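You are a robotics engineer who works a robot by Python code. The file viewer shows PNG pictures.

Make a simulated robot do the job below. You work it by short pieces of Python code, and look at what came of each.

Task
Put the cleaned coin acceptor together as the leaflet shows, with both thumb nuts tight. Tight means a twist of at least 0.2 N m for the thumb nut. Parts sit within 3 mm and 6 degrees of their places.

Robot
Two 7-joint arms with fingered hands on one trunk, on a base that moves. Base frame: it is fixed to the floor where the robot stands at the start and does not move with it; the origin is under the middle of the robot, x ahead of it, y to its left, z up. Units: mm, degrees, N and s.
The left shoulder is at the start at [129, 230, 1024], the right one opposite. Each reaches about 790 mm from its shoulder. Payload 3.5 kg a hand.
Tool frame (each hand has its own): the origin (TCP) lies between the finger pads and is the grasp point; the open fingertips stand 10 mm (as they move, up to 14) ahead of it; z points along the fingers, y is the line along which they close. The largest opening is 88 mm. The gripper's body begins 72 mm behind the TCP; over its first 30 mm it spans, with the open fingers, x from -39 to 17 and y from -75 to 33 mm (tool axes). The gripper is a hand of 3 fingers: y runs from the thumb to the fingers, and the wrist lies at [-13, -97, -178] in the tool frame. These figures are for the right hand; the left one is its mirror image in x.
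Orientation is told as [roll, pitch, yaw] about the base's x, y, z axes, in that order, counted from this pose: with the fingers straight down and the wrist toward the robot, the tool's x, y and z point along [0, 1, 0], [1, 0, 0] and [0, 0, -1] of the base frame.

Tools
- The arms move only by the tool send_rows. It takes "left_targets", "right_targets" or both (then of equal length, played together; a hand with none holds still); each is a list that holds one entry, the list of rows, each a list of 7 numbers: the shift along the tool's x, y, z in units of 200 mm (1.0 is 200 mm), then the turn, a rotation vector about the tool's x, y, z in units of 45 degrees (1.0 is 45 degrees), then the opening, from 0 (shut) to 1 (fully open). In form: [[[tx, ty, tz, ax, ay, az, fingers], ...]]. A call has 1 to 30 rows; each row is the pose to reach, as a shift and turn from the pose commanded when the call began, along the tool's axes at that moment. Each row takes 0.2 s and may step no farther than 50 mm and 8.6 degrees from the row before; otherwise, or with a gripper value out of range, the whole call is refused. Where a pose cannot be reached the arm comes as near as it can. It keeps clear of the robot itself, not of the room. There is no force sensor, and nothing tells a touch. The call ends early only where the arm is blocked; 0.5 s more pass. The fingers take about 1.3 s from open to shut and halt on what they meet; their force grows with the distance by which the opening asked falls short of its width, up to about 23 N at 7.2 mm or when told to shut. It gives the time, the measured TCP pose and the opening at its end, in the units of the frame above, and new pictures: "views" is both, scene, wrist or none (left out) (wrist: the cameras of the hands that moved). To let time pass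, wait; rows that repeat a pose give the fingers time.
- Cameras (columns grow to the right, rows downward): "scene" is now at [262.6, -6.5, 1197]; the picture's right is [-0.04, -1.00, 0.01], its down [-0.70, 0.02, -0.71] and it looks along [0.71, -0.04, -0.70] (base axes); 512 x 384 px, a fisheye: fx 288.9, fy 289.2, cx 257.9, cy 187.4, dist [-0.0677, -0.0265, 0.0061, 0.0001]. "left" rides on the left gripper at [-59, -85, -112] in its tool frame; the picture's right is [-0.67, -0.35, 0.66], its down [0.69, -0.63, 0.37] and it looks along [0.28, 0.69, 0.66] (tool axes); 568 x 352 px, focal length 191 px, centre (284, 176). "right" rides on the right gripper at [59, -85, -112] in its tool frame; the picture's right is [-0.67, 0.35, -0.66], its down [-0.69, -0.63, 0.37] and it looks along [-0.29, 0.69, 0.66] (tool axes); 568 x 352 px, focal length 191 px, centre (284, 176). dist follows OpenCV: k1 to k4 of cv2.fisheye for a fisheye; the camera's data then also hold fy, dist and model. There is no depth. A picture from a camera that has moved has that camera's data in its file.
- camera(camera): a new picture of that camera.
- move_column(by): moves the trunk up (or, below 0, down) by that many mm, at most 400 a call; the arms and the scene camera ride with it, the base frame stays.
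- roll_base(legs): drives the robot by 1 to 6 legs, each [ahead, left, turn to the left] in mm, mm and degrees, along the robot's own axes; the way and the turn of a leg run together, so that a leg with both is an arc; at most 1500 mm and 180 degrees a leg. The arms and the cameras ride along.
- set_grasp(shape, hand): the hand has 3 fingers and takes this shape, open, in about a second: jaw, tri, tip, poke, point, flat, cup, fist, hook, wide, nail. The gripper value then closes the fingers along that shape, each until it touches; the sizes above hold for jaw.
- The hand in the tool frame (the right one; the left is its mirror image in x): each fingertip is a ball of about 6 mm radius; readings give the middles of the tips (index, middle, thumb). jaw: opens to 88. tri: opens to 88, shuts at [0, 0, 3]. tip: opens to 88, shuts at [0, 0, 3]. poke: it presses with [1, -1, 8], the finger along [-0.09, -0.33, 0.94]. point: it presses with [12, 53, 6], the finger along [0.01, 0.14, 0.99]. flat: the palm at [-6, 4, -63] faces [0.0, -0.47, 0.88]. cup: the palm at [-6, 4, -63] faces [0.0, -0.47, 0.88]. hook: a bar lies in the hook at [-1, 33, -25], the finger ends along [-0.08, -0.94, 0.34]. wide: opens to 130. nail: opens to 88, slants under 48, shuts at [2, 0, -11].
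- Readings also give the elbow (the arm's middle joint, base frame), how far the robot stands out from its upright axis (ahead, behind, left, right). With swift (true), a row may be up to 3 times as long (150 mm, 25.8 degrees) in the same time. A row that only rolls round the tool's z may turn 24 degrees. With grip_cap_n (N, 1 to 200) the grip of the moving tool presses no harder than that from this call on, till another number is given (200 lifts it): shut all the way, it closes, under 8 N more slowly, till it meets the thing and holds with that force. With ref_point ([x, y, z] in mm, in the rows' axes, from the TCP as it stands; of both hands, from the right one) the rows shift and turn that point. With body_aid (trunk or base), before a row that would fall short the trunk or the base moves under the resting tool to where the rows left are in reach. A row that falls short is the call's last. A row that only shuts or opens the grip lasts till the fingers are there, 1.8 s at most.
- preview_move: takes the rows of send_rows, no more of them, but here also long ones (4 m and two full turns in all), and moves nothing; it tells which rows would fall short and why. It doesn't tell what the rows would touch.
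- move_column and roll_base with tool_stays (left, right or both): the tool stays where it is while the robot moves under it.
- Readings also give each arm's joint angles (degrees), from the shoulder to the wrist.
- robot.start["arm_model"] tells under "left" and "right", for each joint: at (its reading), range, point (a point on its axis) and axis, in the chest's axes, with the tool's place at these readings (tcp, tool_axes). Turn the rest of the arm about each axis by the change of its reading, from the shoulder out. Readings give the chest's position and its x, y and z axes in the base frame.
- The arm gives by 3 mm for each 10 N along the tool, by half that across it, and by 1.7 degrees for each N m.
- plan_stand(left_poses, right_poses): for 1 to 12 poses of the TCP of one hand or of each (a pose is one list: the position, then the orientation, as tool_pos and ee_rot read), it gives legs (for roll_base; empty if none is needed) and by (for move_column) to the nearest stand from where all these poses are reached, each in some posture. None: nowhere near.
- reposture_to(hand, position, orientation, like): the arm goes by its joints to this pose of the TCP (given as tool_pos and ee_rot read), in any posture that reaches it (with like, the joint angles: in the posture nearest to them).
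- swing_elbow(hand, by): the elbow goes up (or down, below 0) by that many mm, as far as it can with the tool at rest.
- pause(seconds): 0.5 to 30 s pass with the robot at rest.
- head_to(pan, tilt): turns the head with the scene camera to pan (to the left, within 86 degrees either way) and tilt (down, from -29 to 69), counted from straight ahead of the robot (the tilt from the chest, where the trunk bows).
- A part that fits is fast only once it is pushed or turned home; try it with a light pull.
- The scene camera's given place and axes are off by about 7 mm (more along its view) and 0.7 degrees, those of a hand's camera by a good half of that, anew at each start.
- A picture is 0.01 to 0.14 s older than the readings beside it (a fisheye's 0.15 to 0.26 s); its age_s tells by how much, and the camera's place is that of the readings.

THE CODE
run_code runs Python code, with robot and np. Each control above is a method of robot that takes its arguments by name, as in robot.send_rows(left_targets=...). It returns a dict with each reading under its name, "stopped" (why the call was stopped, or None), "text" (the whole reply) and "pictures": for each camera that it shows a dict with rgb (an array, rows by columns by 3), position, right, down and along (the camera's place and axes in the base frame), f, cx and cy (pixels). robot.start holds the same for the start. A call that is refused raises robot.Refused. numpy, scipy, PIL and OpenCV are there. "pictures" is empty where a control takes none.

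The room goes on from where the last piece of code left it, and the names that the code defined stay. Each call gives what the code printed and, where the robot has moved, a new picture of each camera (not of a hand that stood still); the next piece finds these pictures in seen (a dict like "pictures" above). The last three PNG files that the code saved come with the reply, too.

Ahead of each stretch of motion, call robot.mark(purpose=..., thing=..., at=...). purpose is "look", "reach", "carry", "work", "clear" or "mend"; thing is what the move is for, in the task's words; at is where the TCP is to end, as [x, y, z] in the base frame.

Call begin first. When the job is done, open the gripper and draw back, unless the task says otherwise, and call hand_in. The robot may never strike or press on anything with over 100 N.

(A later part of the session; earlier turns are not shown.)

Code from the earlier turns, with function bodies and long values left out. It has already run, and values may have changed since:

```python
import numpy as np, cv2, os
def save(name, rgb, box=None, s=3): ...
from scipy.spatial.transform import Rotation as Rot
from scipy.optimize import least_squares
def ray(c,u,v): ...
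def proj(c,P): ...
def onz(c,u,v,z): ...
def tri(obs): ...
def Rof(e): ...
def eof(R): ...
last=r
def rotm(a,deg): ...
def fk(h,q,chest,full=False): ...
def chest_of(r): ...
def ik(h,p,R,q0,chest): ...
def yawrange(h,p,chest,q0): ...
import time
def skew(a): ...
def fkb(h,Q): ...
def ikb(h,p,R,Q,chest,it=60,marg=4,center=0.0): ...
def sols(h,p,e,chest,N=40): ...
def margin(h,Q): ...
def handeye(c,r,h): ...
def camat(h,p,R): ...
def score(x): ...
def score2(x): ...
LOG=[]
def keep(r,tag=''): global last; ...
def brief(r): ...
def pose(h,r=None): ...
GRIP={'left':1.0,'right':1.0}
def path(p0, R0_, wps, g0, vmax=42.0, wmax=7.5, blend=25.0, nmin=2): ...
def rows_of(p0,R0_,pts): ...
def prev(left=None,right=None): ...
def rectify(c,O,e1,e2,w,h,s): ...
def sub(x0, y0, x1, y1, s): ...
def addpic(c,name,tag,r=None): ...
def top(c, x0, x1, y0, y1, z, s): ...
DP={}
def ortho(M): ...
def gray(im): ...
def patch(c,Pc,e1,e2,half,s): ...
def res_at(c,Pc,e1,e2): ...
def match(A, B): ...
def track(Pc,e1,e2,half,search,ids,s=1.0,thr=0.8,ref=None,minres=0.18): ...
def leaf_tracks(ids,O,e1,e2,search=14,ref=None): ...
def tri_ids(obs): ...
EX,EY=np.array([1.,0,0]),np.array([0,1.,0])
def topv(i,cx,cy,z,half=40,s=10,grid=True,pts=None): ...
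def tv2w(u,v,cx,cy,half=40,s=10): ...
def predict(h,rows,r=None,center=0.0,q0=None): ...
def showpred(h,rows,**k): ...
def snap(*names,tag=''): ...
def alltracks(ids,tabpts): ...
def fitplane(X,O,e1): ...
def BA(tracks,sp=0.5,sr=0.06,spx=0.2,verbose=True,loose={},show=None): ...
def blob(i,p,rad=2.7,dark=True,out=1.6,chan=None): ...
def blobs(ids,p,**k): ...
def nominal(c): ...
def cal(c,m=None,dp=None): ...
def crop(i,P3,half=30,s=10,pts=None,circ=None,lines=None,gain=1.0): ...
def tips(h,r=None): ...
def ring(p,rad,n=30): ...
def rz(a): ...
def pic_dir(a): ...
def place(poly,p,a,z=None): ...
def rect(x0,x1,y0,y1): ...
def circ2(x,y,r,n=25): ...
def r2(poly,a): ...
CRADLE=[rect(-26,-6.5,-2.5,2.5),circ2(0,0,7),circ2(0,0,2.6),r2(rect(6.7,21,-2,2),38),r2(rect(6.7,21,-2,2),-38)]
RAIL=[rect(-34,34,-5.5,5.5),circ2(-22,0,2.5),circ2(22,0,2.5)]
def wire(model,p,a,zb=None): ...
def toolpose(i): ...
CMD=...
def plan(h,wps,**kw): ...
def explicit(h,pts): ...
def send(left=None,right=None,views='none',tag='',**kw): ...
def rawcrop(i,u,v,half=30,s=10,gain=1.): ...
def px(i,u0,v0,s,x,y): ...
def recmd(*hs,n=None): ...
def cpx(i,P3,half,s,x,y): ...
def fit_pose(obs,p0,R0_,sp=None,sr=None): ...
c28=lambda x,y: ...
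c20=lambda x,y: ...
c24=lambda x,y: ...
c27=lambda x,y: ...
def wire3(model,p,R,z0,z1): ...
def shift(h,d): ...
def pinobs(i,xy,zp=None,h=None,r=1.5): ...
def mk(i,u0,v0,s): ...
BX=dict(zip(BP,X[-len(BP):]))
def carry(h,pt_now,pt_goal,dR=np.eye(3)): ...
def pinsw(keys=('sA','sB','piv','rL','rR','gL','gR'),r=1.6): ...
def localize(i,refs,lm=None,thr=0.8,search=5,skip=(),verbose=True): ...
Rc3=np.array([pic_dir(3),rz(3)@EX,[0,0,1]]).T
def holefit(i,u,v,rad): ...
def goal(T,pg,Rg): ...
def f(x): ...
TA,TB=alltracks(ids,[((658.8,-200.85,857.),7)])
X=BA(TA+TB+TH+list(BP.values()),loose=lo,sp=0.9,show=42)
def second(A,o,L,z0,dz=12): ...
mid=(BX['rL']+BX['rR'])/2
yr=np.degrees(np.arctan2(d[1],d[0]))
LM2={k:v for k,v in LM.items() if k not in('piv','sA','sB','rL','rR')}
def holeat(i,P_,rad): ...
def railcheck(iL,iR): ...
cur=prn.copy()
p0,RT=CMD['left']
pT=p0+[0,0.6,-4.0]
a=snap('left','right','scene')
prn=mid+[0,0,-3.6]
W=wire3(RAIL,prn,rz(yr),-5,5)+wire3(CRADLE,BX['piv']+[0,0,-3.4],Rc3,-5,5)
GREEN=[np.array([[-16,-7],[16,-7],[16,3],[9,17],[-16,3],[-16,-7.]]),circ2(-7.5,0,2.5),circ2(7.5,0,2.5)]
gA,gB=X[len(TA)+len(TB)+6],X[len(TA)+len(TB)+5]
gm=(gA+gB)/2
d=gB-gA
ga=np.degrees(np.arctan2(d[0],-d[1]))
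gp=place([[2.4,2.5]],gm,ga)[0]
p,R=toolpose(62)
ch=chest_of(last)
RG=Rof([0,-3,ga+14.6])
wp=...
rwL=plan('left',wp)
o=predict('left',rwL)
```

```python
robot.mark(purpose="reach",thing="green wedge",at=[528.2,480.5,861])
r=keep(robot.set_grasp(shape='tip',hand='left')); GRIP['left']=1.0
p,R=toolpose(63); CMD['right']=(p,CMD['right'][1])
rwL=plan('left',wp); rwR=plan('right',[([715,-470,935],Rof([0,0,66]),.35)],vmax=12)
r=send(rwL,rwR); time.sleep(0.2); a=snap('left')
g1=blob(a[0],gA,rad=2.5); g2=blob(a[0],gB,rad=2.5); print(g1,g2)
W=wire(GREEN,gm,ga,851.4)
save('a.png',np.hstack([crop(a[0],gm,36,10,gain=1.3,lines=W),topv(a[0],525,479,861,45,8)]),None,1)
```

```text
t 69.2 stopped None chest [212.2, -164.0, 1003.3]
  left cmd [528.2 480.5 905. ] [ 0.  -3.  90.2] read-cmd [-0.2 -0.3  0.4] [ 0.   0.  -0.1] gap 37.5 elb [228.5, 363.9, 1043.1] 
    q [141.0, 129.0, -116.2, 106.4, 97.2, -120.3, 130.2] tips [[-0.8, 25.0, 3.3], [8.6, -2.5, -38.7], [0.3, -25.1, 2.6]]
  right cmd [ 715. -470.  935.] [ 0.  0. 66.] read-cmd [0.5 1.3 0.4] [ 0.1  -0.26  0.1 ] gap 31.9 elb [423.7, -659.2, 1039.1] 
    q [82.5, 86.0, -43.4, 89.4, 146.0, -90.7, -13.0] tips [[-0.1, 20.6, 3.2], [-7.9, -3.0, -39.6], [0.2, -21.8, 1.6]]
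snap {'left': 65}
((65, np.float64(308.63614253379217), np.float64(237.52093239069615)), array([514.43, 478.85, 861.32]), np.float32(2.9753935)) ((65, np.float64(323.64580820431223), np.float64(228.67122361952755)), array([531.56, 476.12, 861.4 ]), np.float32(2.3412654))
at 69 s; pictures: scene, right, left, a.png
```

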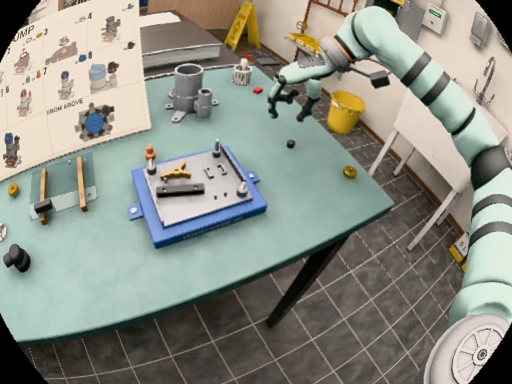

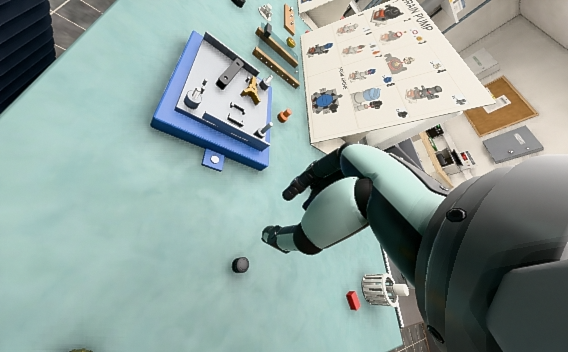

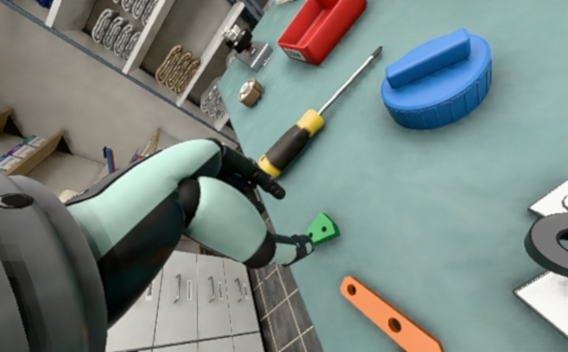

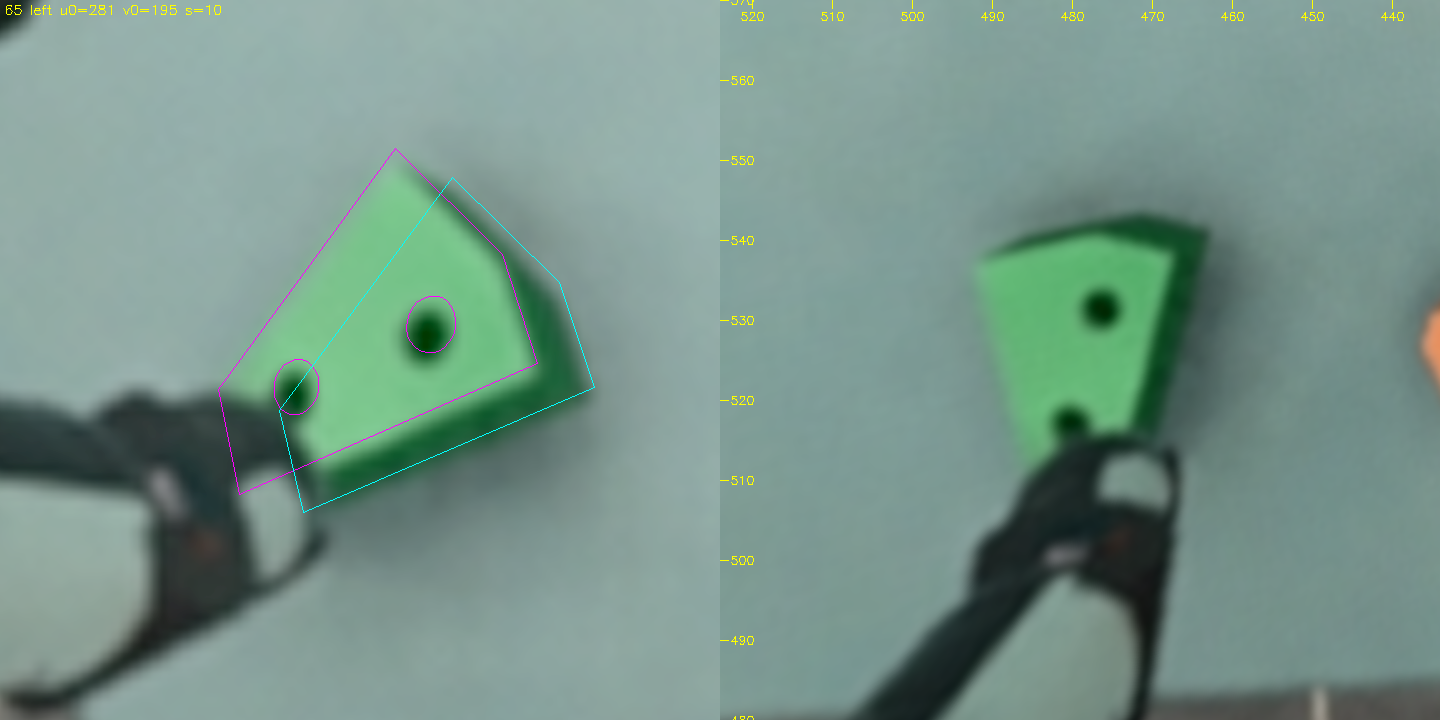

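```python
gm2=gm+[-0.8,-0.6,-0.5]; pG=place([[2.4,2.4]],gm2,ga)[0]+0.8*RG[:,1]; pG[2]=860.4
rw=plan('left',[(pG+[0,0,14],RG,.38),(pG,RG,.34,8)],vmax=15,blend=8); rw.append(rw[-1][:6]+[0.])
r=send(left=rw,grip_cap_n=8); time.sleep(0.1); a0=snap('left')
robot.mark(purpose="carry",thing="green wedge",at=[633,-327,888])
r=send(left=explicit('left',[(pG+[0,0,z],RG,0) for z in (5,12)])); time.sleep(0.3); a=snap('left')
save('a.png',np.hstack([rawcrop(i,290,208,36,10,1.4) for i in(a0[0],a[0])]),None,1)
```

```text
t 71.7 stopped None chest [214.2, -164.8, 1000.6]
  left cmd [527.4 480.6 860.4] [ 0.  -3.  90.2] read-cmd [0.5 0.7 2.3] [0. 0. 0.] gap 15.6 elb [224.0, 364.4, 1042.2] 
    q [137.9, 129.3, -121.2, 107.8, 91.0, -110.9, 130.1] tips [[0.6, 12.5, 2.9], [7.3, -3.0, -43.1], [-1.2, -15.3, 1.9]]
snap {'left': 66}
t 72.4 stopped None chest [214.2, -164.9, 1000.6]
  left cmd [527.4 480.6 872.4] [ 0.  -3.  90.2] read-cmd [0.8 0.3 1.3] [-0.  0.  0.] gap 14.0 elb [223.6, 365.4, 1043.8] 
    q [137.7, 129.4, -118.9, 107.7, 92.8, -113.1, 129.9] tips [[-0.9, 12.8, 3.4], [6.9, -1.5, -49.0], [-1.2, -15.3, 1.9]]
snap {'left': 67}
at 72 s; pictures: scene, left, a.png
```

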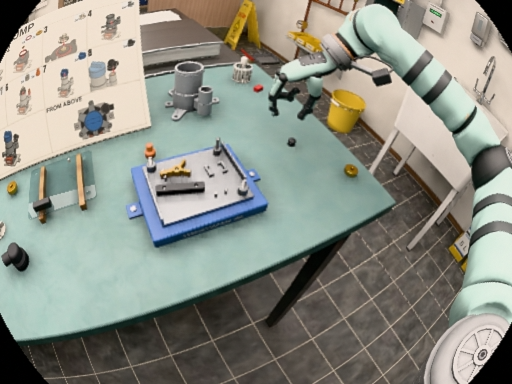

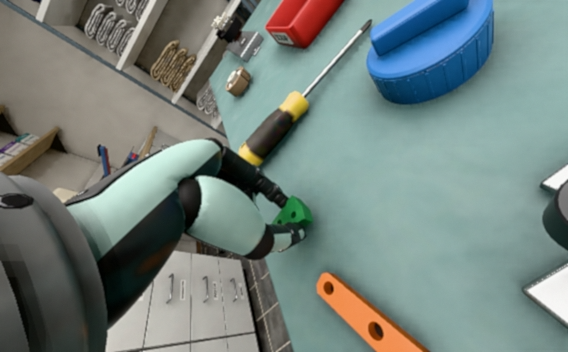

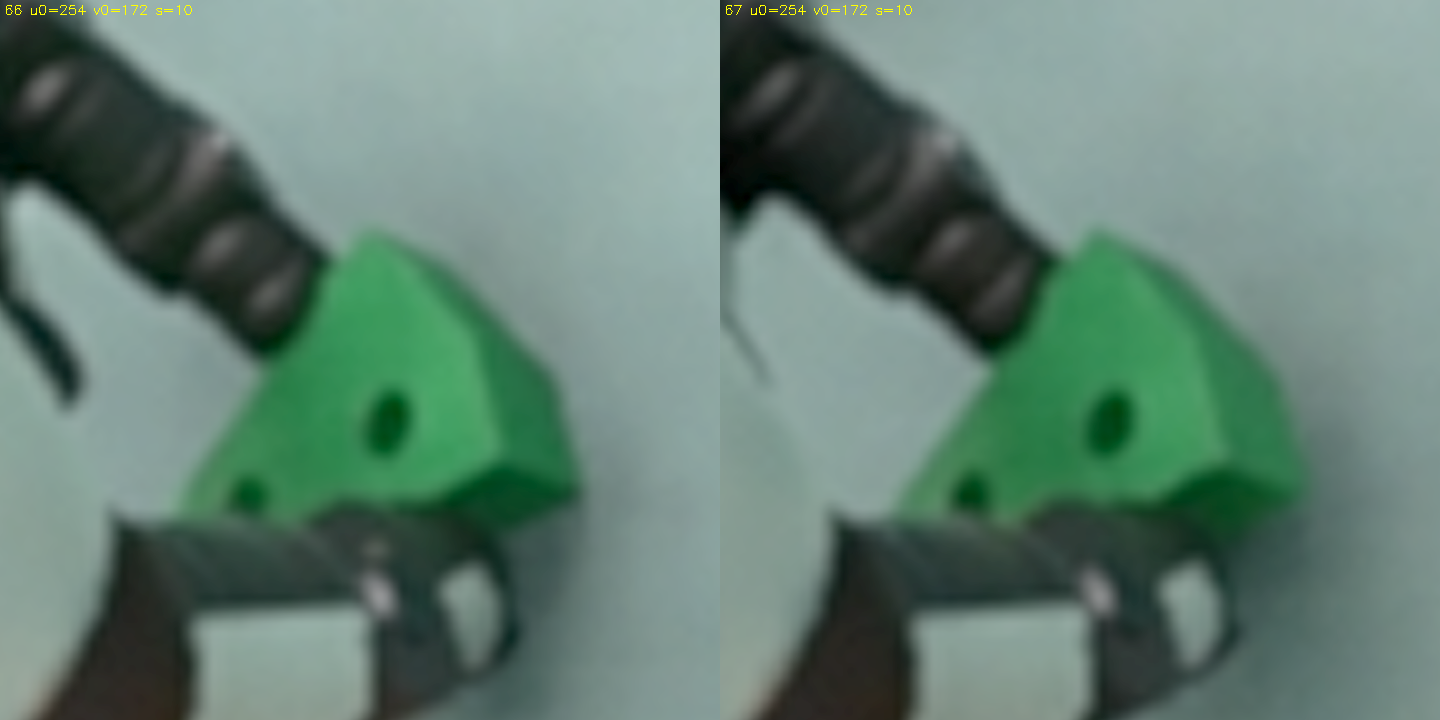

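```python
a67=mk(67,254-72,172,10)
obs=[((9,17,4.5),a67(1098,229)),((16.3,3,4.5),a67(1190,343)),((16.3,-7.2,4.5),a67(1228,461)),((16.3,3,-4.5),a67(1277,384)),((16.3,-7.2,-4.5),a67(1306,493)),((7.5,0,4.5),a67(1110,423)),((-7.5,0,4.5),a67(970,497))]
def partR(a): return np.array([pic_dir(a),rz(a)@EX,[0,0,1]]).T
p,R=toolpose(67)
pg,Rg=fit_pose(obs,gm2+[0,0,12-4.5],partR(ga),sp=2.); print(pg,Rot.from_matrix(partR(ga).T@Rg).as_rotvec(degrees=True),R.T@(pg-p))
W=wire3(GREEN,pg,Rg,-4.5,4.5); cir=[(q,5.3) for q in tips('left')]
save('a.png',crop(67,pg,36,14,gain=1.4,lines=W,circ=cir),None,1)
```

```text
rms 0.45
[525.35 479.19 867.12] [-2.13 -0.04 -0.11] [ 2.95 -1.91  6.42]
at 72 s; pictures: a.png
```

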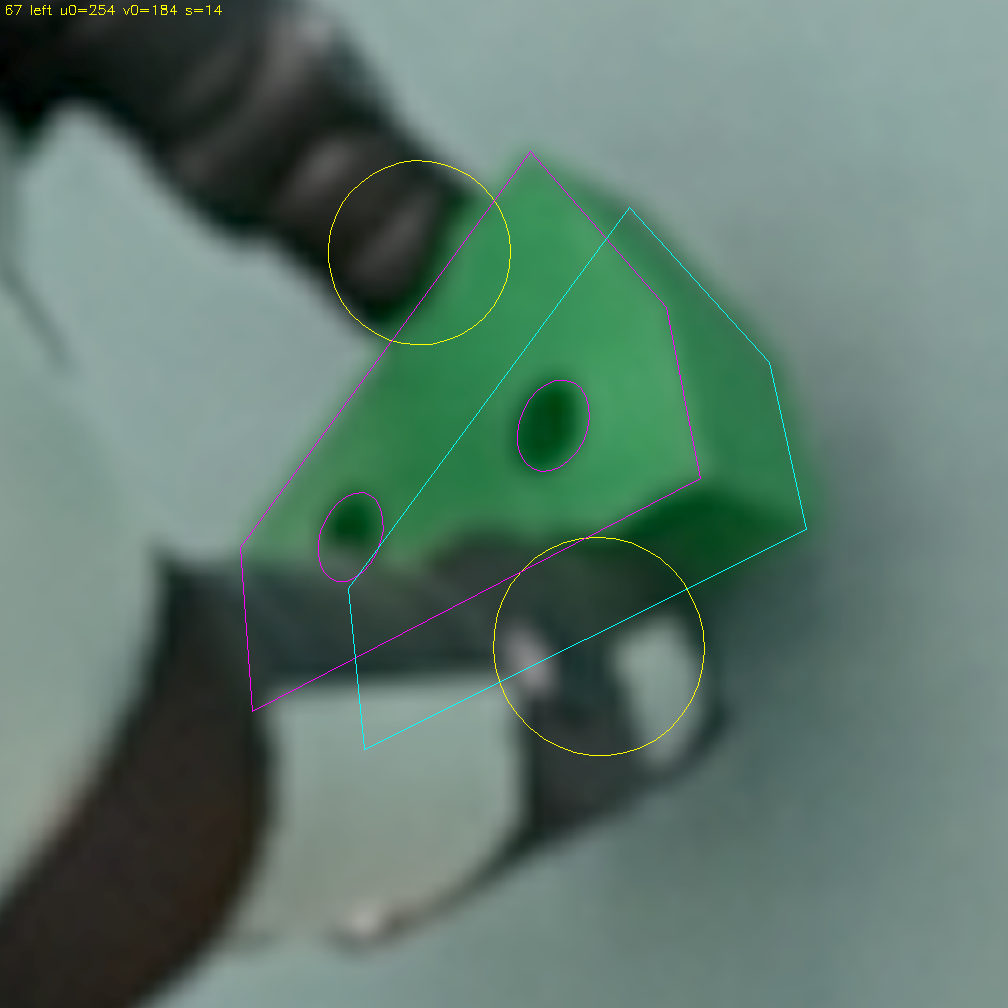

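```python
CMD['left']=(CMD['left'][0]+[0.3,0.2,0.8],CMD['left'][1])
greenT=(R.T@(pg-p),R.T@ortho(0.5*Rg+0.5*partR(ga)))
gmid=(BX['gL']+BX['gR'])/2; YB=3.3
pT,RT=goal(greenT,gmid+[0,0,4.5+10],partR(YB)); print(pT,eof(RT))
wp=[([528,478,915],RG,0,25),([570,380,985],Rof([0,0,65]),0),([640,100,990],Rof([0,0,20]),0),([640,-220,960],Rof([0,-2,15]),0),(pT+[0,4,20],RT,0,35),(pT,RT,0,14)]
rwL=plan('left',wp); t=prev(rwL); showpred('left',rwL)
if t.startswith('every row'):
    r=send(rwL); time.sleep(0.2); a=snap('left','right','scene')
    LM3={k:v for k,v in LM2.items() if k not in('gL','gR')}
    localize(a[0],[62,54],LM3); localize(a[1],[63,55],LM3); localize(a[2],[64,56],LM3)
    p,R=toolpose(a[0]); pg=p+R@greenT[0]; Rg=R@greenT[1]; W=wire3(GREEN,pg,Rg,-4.5,4.5)+pinsw(('gL','gR'))
    save('a.png',np.hstack([crop(a[0],pg,45,8,gain=1.5,lines=W),crop(a[1],pg,30,12,gain=1.2,lines=W)]),None,1)
```

```text
[ 633.37 -326.96  907.45] [-0.24 -4.08 17.89]
26 rows: every row is in reach
left fingertips at the last pose, as now bent (base frame): [[647.0, -324.0, 903.0], [626.0, -322.0, 954.0], [619.0, -331.0, 903.0]]
left pred q [ 149.    9.  -99.   79.  123. -100.  147.] err 0.0 elbow end [ 489.  -75. 1169.] min elbow z 1044
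t 79.9 stopped None chest [212.8, -167.1, 1000.8]
  left cmd [ 633.4 -327.   907.4] [-0.2 -4.1 17.9] read-cmd [-1.1 -0.   0.5] [ 0.1  -0.19 -0.09] gap 13.7 elb [539.0, -61.7, 1075.6] 
    q [126.7, 7.2, -73.8, 79.8, 116.0, -136.3, 163.0] tips [[-0.5, 12.0, 4.1], [6.9, -1.5, -49.0], [-1.3, -14.3, 1.9]]
snap {'left': 68, 'right': 69, 'scene': 70}
68 not localized
69 right dp [ 1.45  0.37 -0.57 -0.02  0.01  0.01] {'tabR': 0.2, 'bFR': 0.9, 'brL': 0.1, 'knob': 0.3}
   tool [ 715.78 -470.84  935.5 ] [-0.15 -0.3  66.09] tool-cmd [ 0.78 -0.84  0.5 ]
70 scene dp [-0.4   0.21  0.88 -0.01 -0.    0.03] {'tabL': 0.1, 'bFL': 0.1, 'bFR': 0.1, 'pFL': 0.1}
at 80 s; pictures: scene, left, a.png
```

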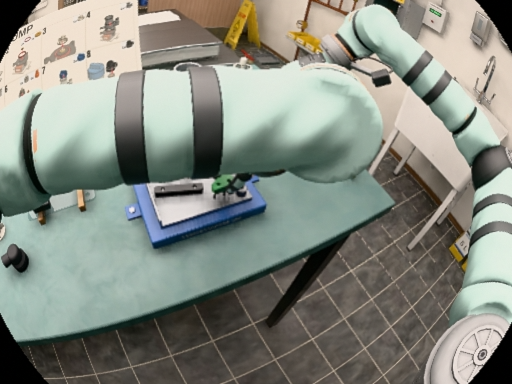

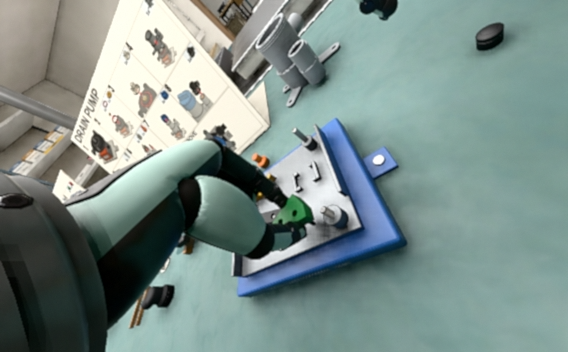

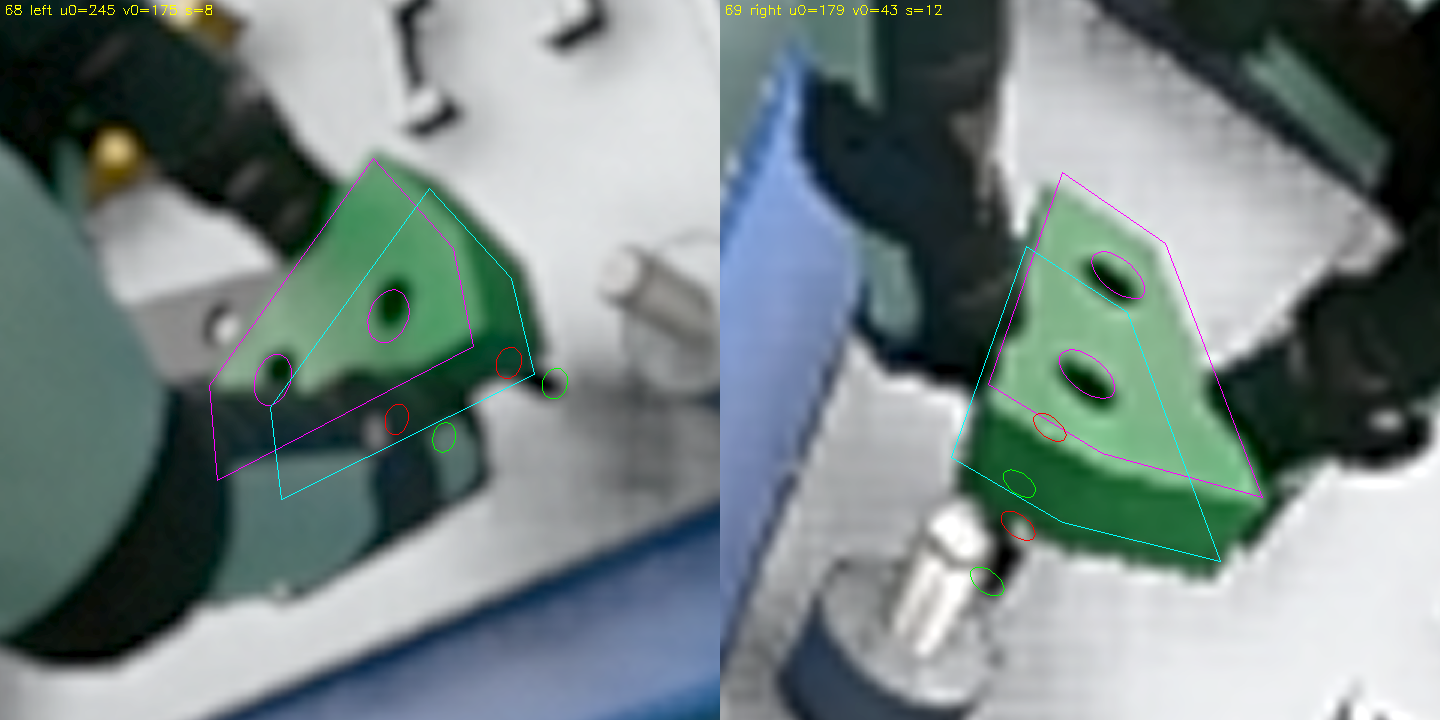

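```python
keys=('stR','long','tabR','pFR','bossR','stL','rR','piv')
def lmpts(keys=keys): return [BX[k] for k in keys]
print({k:proj(cal(68),BX[k])[0].round(1).tolist() for k in keys})
save('a.png',crop(68,[660,-352,880],65,10,gain=1.3,pts=lmpts()),None,1)
save('b.png',crop(69,[660,-345,880],62,11,gain=1.0,pts=lmpts()),None,1)
save('c.png',crop(70,gmid+[0,0,5],30,14,gain=1.3,lines=W,pts=lmpts()),None,1)
```

```text
{'stR': [323.7, 209.3], 'long': [294.5, 129.8], 'tabR': [379.4, 159.5], 'pFR': [361.8, 225.8], 'bossR': [333.6, 214.5], 'stL': [235.0, 184.7], 'rR': [275.2, 216.5], 'piv': [262.8, 190.4]}
at 80 s; pictures: a.png, b.png, c.png
```

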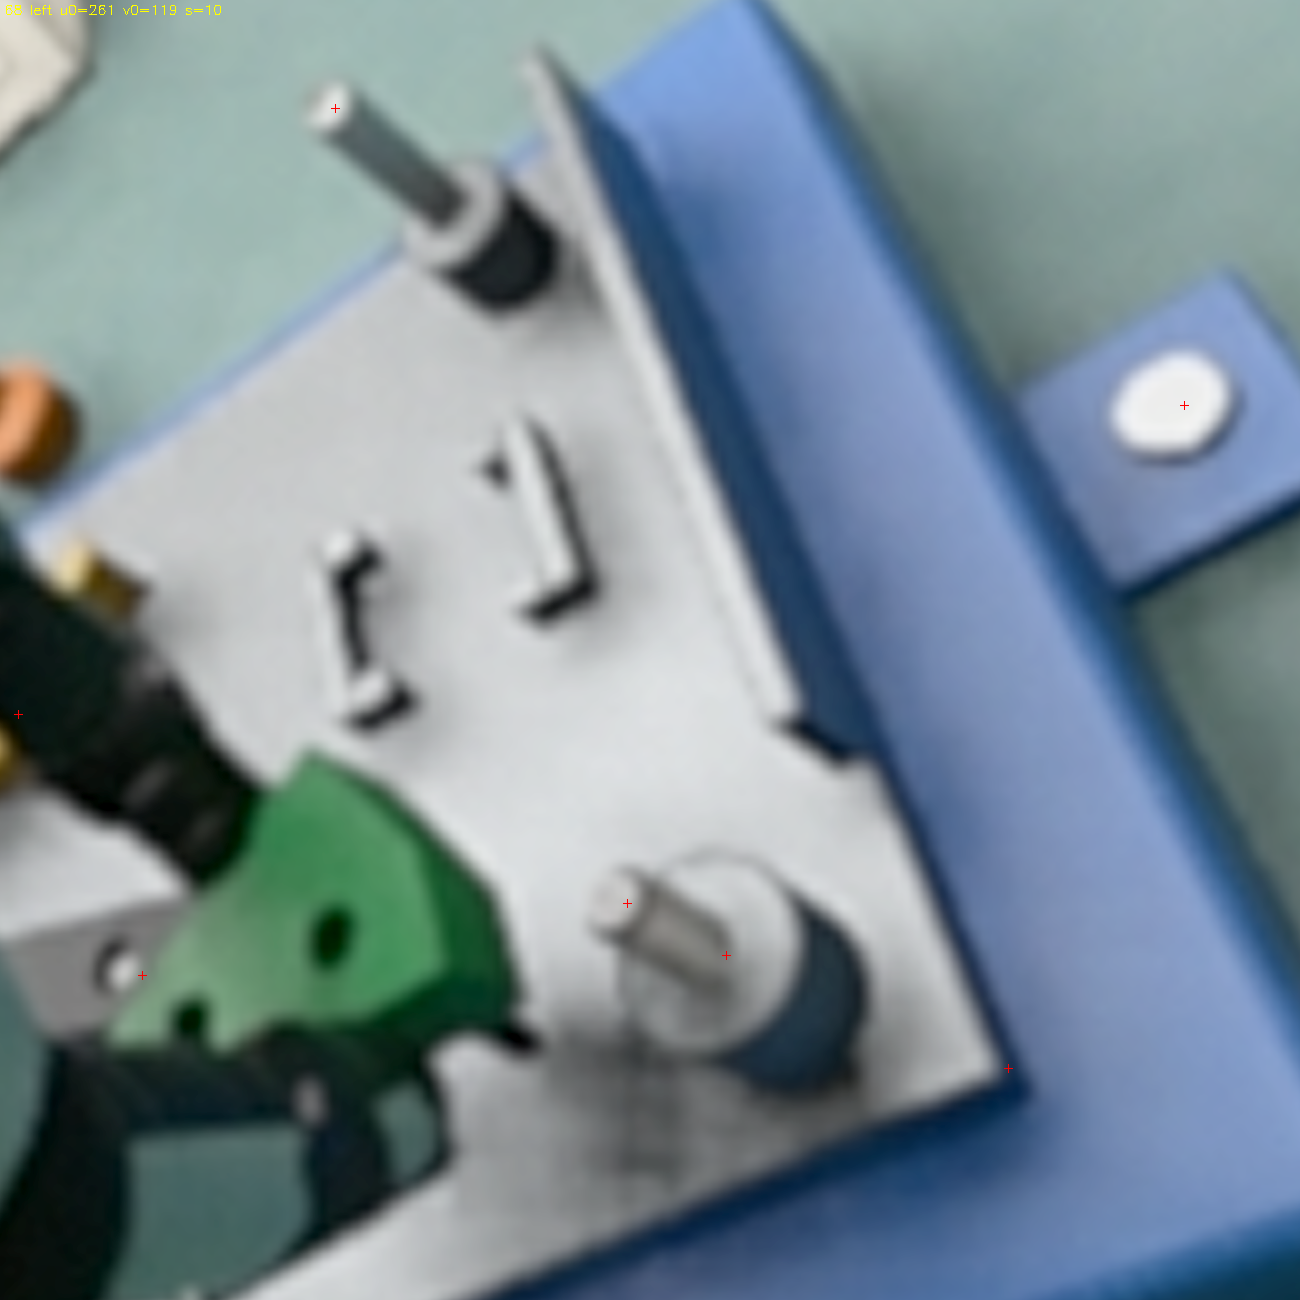

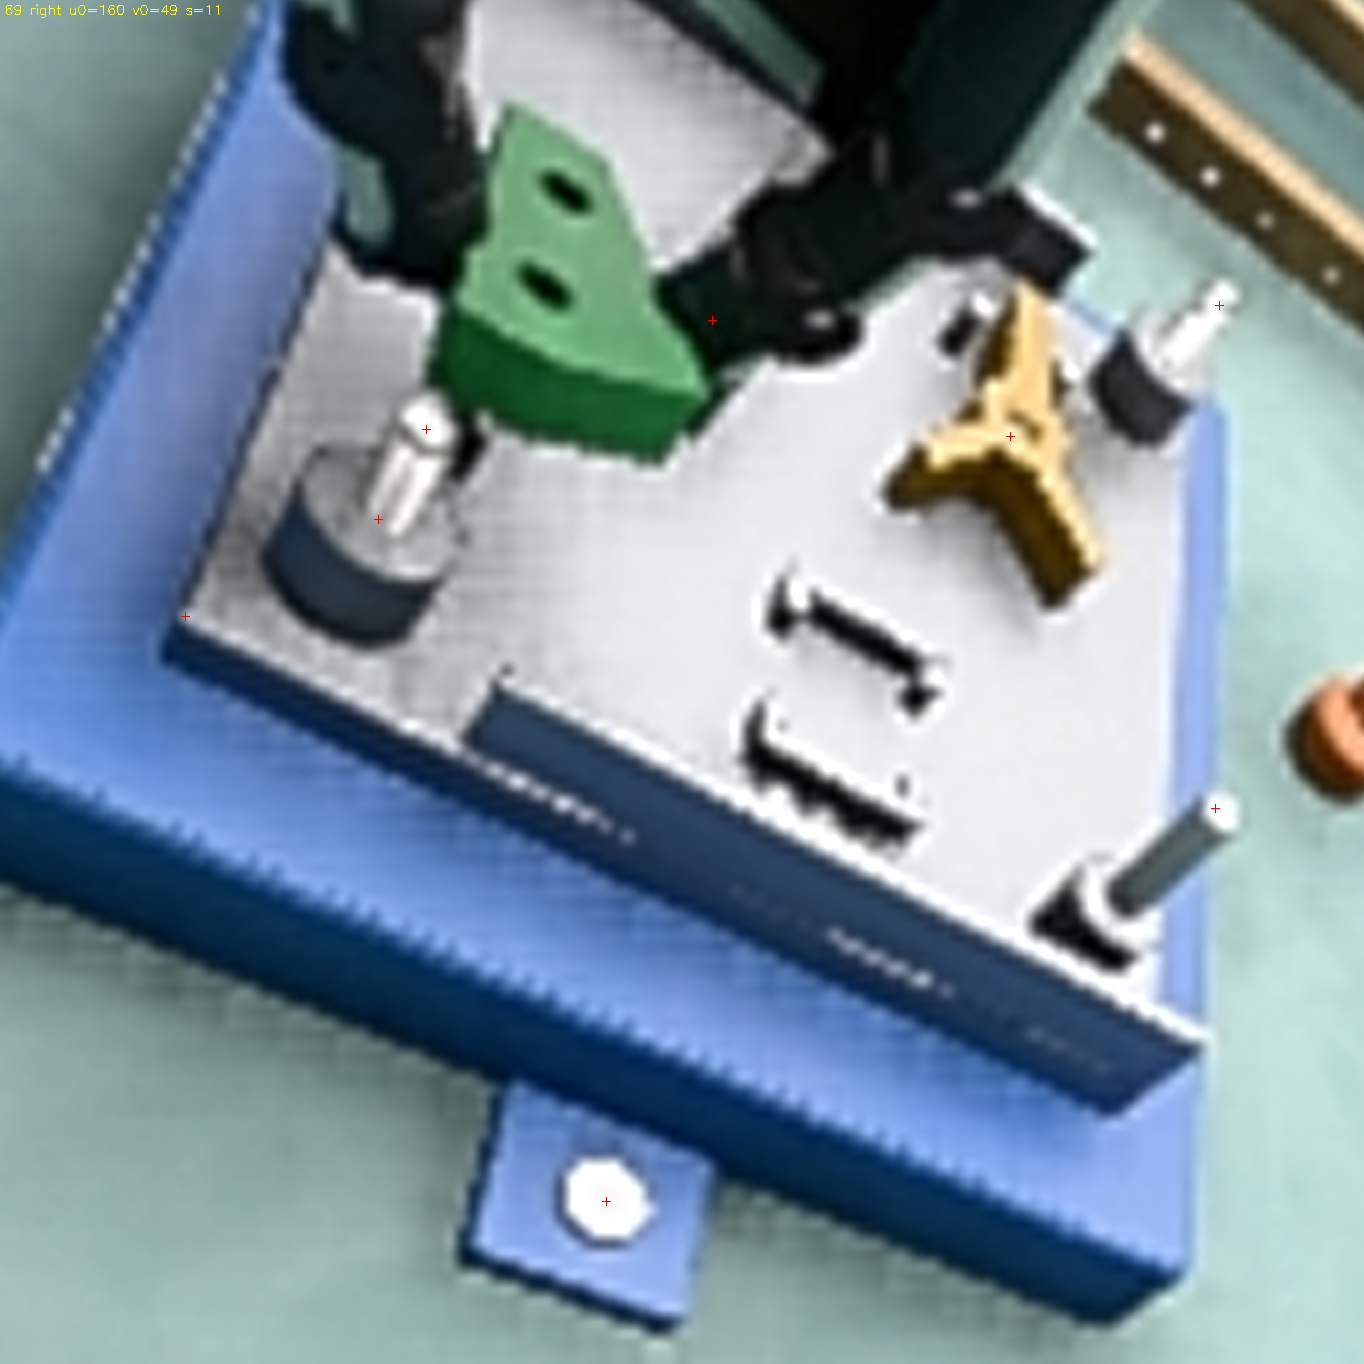

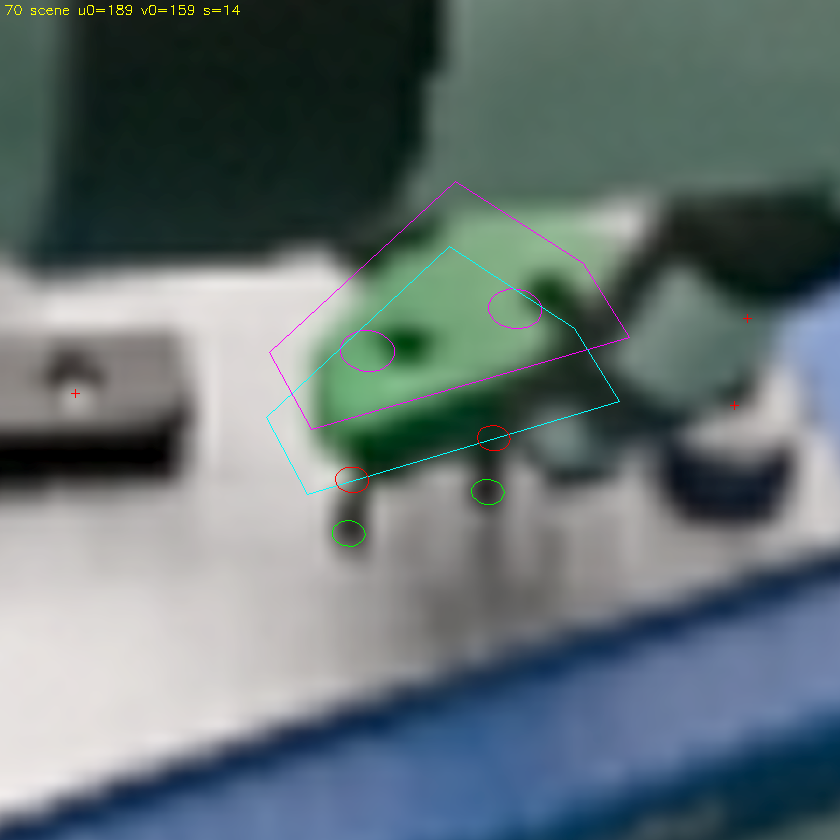

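```python
def locman(i,pairs,sp=1.5,spx=0.3):
    PP_=np.array([BX[k] if isinstance(k,str) else k for k,o in pairs]); UV=np.array([o[1:] for k,o in pairs])
    DP[i]=least_squares(lambda d:np.r_[(proj(cal(i,None,d),PP_)-UV).ravel()/spx,d[:3]/sp,d[3:]/0.07],np.zeros(6),loss='soft_l1').x
    print(i,DP[i],np.linalg.norm(proj(cal(i),PP_)-UV,axis=1).round(1))
    if LOG[i]['name']!='scene':
        p,R=toolpose(i); print('   tool',p,eof(R),'tool-cmd',p-CMD[LOG[i]['name']][0])
a68=mk(68,261,119,10); a69=mk(69,160,49,11); a70=mk(70,189,159,14)
locman(68,[('long',a68(331,106)),('tabR',a68(1171,403)),('pFR',a68(1003,1065)),('stR',a68(618,905)),('bossR',a68(712,950)),('rR',a68(126,974))])
locman(69,[('long',a69(1219,808)),('tabR',a69(606,1199)),('pFR',a69(184,617)),('stR',a69(425,424)),('stL',a69(1222,298)),('sB',a69(982,306))])
hw=[holefit(*a68(333,938),2.5),holefit(*a69(546,288),2.2),holefit(*a70(548,296),1.5)]; hn=[holefit(*a69(567,192),2.2),holefit(*a70(404,345),1.5)]
print(tri_ids(hw),tri_ids(hn),tri_ids(hw[:2]))
obs=[((7.5,0,4.5),o) for o in hw]+[((-7.5,0,4.5),o) for o in hn]+[((9,17,4.5),a68(313,748)),((16.3,3,4.5),a68(413,862)),((16.3,-7.2,4.5),a68(450,972)),((16.3,3,-4.5),a68(497,893)),((16.3,-7.2,-4.5),a68(523,1000)),
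  ((9,17,4.5),a69(711,393)),((9,17,-4.5),a69(660,463)),((-16,3,4.5),a69(605,160)),((-16,-7.2,4.5),a69(510,98)),((16.3,-7.2,4.5),a69(450,303))]
pg,Rg=fit_pose(obs,pg,Rg); print(pg,Rot.from_matrix(partR(YB).T@Rg).as_rotvec(degrees=True),'bottom holes - pins',pg+Rg@[-7.5,0,-4.5]-BX['gL'],pg+Rg@[7.5,0,-4.5]-BX['gR'])
W=wire3(GREEN,pg,Rg,-4.5,4.5)+pinsw(('gL','gR'))
save('a.png',np.hstack([crop(68,pg,30,8,gain=1.5,lines=W),crop(69,pg,30,8,gain=1.2,lines=W),crop(70,pg,20,12,gain=1.2,lines=W)]),None,1)
p,R=toolpose(68); print(R.T@(pg-p),greenT[0])
```

```text
68 [ 0.69  0.18  0.08  0.    0.02 -0.  ] [0.4 0.4 0.5 0.5 0.4 0.8]
   tool [ 632.2  -327.62  907.1 ] [-0.13 -4.29 17.77] tool-cmd [-1.17 -0.66 -0.35]
69 [ 1.01  0.25  0.51 -0.01 -0.   -0.  ] [0.1 0.3 0.3 0.2 0.4 0.3]
   tool [ 715.97 -470.15  934.53] [-0.15 -0.3  66.12] tool-cmd [ 0.97 -0.15 -0.47]
(array([ 629.66, -335.98,  906.69]), [array([1.3, 0.2]), array([-1.1, -0.6]), array([-0.9, -1.1])]) (array([ 629.1 , -320.82,  906.26]), [array([-0.2,  0. ]), array([-0.1, -0.1])]) (array([ 630.93, -334.07,  905.57]), [array([0.1, 0.1]), array([ 0.1, -0.1])])
rms 0.61
[ 629.74 -327.45  901.4 ] [-0.43 -0.95  1.57] bottom holes - pins [-1.58 -2.89 10.3 ] [-1.17 -2.91 10.71]
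[ 0.92 -2.7   5.51] [ 2.95 -1.91  6.42]
at 80 s; pictures: a.png
```

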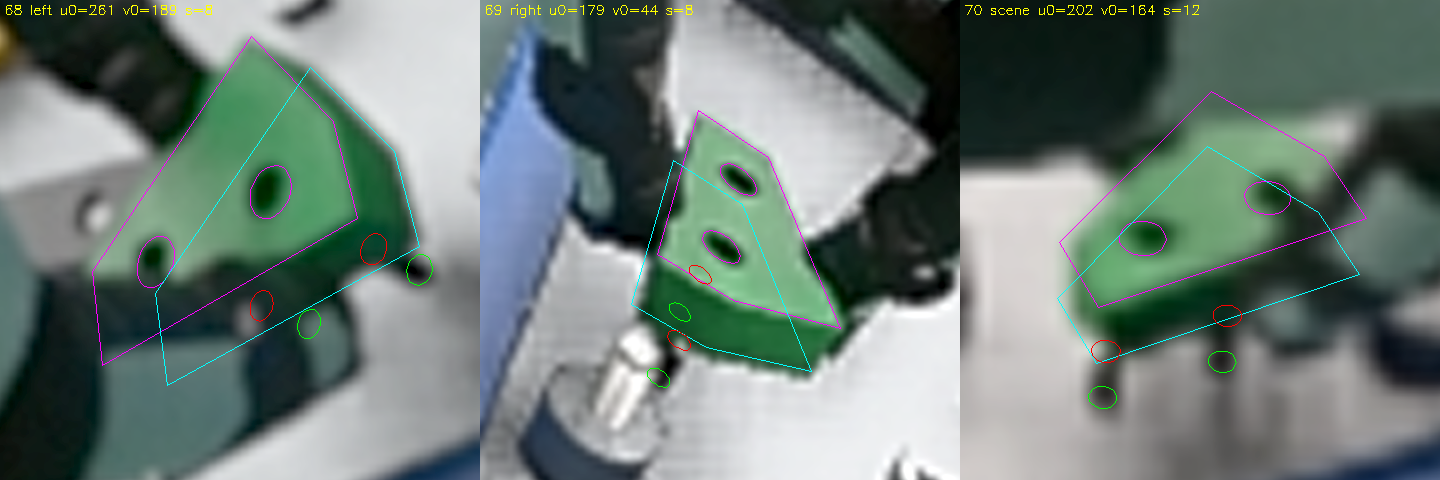

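```python
CMD['left']=(p,CMD['left'][1]); greenT=(R.T@(pg-p),R.T@Rg)
pT,RT=carry('left',pg,gmid+[0,0,4.5+1.6],rz(-1.5))
r=send(left=explicit('left',[(pT+[0,0,4],RT,0),(pT,RT,0)])); time.sleep(0.2); a=snap('left','right','scene')
LM3['stRtop']=(BX['stR'],4.); LM3['bossR']=(BX['bossR'],9.); LM3.pop('stR',None)
localize(a[0],[68],LM3); localize(a[1],[69],LM3); localize(a[2],[70],LM3)
def greencheck(a):
    p,R=toolpose(a[0]); pg=p+R@greenT[0]; Rg=R@greenT[1]
    W_,N_=pg+Rg@[7.5,0,4.5],pg+Rg@[-7.5,0,4.5]
    obs=[((7.5,0,4.5),holeat(a[0],W_,2.5)),((7.5,0,4.5),holeat(a[1],W_,2.2)),((-7.5,0,4.5),holeat(a[1],N_,2.2)),((-7.5,0,4.5),holeat(a[2],N_,1.5))]
    print('prior',pg); pg,Rg=fit_pose(obs,pg,Rg,sp=1.5,sr=2.); print(pg,Rot.from_matrix(partR(YB).T@Rg).as_rotvec(degrees=True),'bottom holes - pins',pg+Rg@[-7.5,0,-4.5]-BX['gL'],pg+Rg@[7.5,0,-4.5]-BX['gR'])
    W=wire3(GREEN,pg,Rg,-4.5,4.5)+pinsw(('gL','gR'))
    save('a.png',np.hstack([crop(a[0],pg,30,8,gain=1.5,lines=W),crop(a[1],pg,30,8,gain=1.2,lines=W),crop(a[2],pg,20,12,gain=1.2,lines=W)]),None,1)
    return pg,Rg
pg,Rg=greencheck(a)
```

```text
t 80.8 stopped None chest [215.2, -166.6, 1000.2]
  left cmd [ 633.5 -324.9  898.2] [-0.2 -4.1 16.4] read-cmd [ 0.2  1.2 -0.8] [0.23 0.05 0.03] gap 13.7 elb [543.7, -56.0, 1076.2] 
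    q [127.1, 8.7, -75.7, 81.9, 114.3, -132.3, 160.5] tips [[-0.5, 12.0, 4.1], [6.9, -1.5, -49.0], [-1.3, -14.3, 1.9]]
snap {'left': 71, 'right': 72, 'scene': 73}
71 left dp [-0.26 -0.18 -0.31  0.    0.02  0.01] {'tabR': 0.1, 'bFR': 0.2, 'pFR': 0.2, 'long': 0.3, 'brL': 0.1, 'brR': 0.0, 'stRtop': 0.5, 'bossR': 0.3}
   tool [ 633.79 -323.93  897.71] [-0.03 -4.21 16.38] tool-cmd [ 0.25  0.92 -0.48]
72 right dp [ 1.09  0.26  0.56  0.01 -0.   -0.01] {'tabR': 0.1, 'bFR': 0.1, 'pFR': 0.0, 'long': 0.0, 'stL': 0.1, 'brL': 0.1, 'brR': 0.1, 'bBL': 0.2, 'knob': 0.1, 'stRtop': 0.6, 'bossR': 0.3}
   tool [ 715.75 -470.19  934.76] [-0.15 -0.33 66.14] tool-cmd [ 0.75 -0.19 -0.24]
73 scene dp [-0.78 -0.14  0.48 -0.01 -0.01  0.03] {'tabL': 0.1, 'bFL': 0.0, 'bFR': 0.1, 'pFR': 0.2, 'pFL': 0.2}
prior [ 631.33 -323.7   892.02]
rms 0.1
[ 631.72 -323.3   892.08] [-0.6  -0.44  0.27] bottom holes - pins [0.56 1.3  1.04] [0.63 1.26 1.32]
at 81 s; pictures: scene, left, a.png
```

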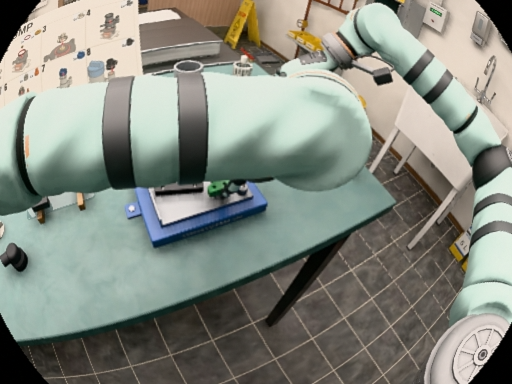

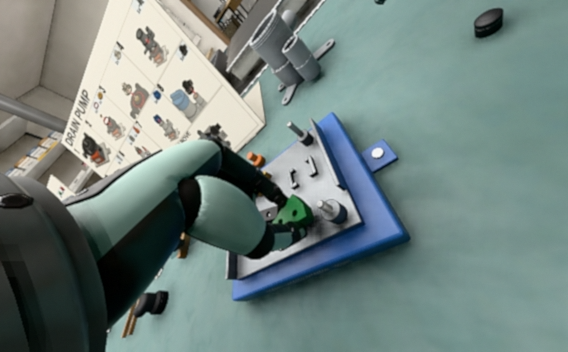

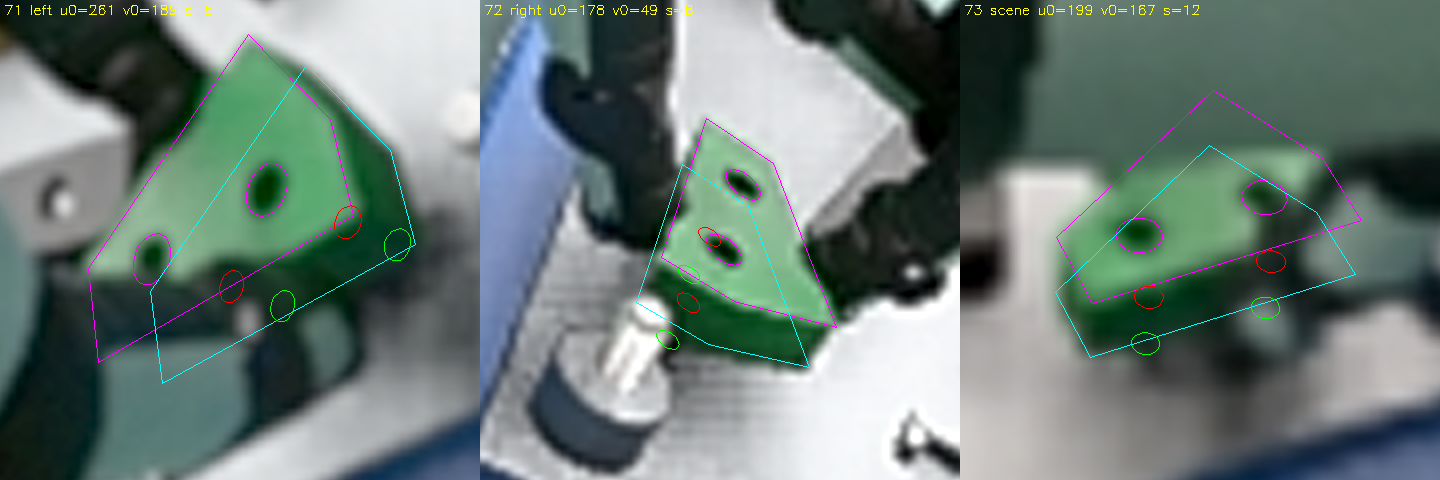

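```python
p,R=toolpose(a[0]); greenT=(R.T@(pg-p),R.T@Rg)
p0,RT=CMD['left']; pT=p0+[-0.55,-1.15,0]
r=send(left=explicit('left',[(pT,RT,0),(pT-[0,0,1.5],RT,0),(pT-[0,0,5],RT,0),(pT-[0,0,9],RT,0)])); time.sleep(0.2); a=snap('left','right','scene')
localize(a[0],[71],LM3); localize(a[1],[69],LM3); localize(a[2],[70],LM3)
pg,Rg=greencheck(a)
```

```text
t 81.8 stopped None chest [213.7, -166.1, 1003.3]
  left cmd [ 633.  -326.   889.2] [-0.2 -4.1 16.4] read-cmd [ 2.   1.1 -1.1] [0.23 0.05 0.03] gap 14.6 elb [536.7, -55.5, 1083.6] 
    q [127.7, 8.5, -78.8, 81.9, 113.0, -127.8, 159.1] tips [[0.6, 12.7, 2.6], [6.9, -1.5, -49.0], [0.3, -14.6, 2.2]]
snap {'left': 74, 'right': 75, 'scene': 76}
74 left dp [-1.07  0.79 -1.07 -0.    0.02  0.  ] {'tabR': 0.2, 'bFR': 0.1, 'pFR': 0.1, 'long': 0.1, 'brL': 0.3, 'brR': 0.1, 'stRtop': 0.3, 'bossR': 0.4}
   tool [ 633.66 -324.4   889.3 ] [ 0.05 -4.2  16.38] tool-cmd [0.68 1.61 0.11]
75 right dp [ 0.98  0.2   0.79  0.02 -0.   -0.01] {'tabR': 0.1, 'bFR': 0.1, 'pFR': 0.1, 'long': 0.0, 'stL': 0.1, 'brL': 0.0, 'brR': 0.1, 'bBL': 0.3, 'knob': 0.1}
   tool [ 715.97 -469.9   934.57] [-0.2  -0.32 66.14] tool-cmd [ 0.97  0.1  -0.43]
76 scene dp [-0.25  0.04  0.16 -0.   -0.    0.02] {'tabL': 0.1, 'bFL': 0.1, 'bFR': 0.3, 'pFR': 0.1, 'pFL': 0.1}
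prior [ 631.6  -323.76  883.67]
rms 0.26
[ 631.1  -323.91  884.57] [-0.56  0.32 -0.56] bottom holes - pins [ 0.04  0.76 -6.37] [-0.11  0.7  -6.28]
at 82 s; pictures: scene, left, a.png
```

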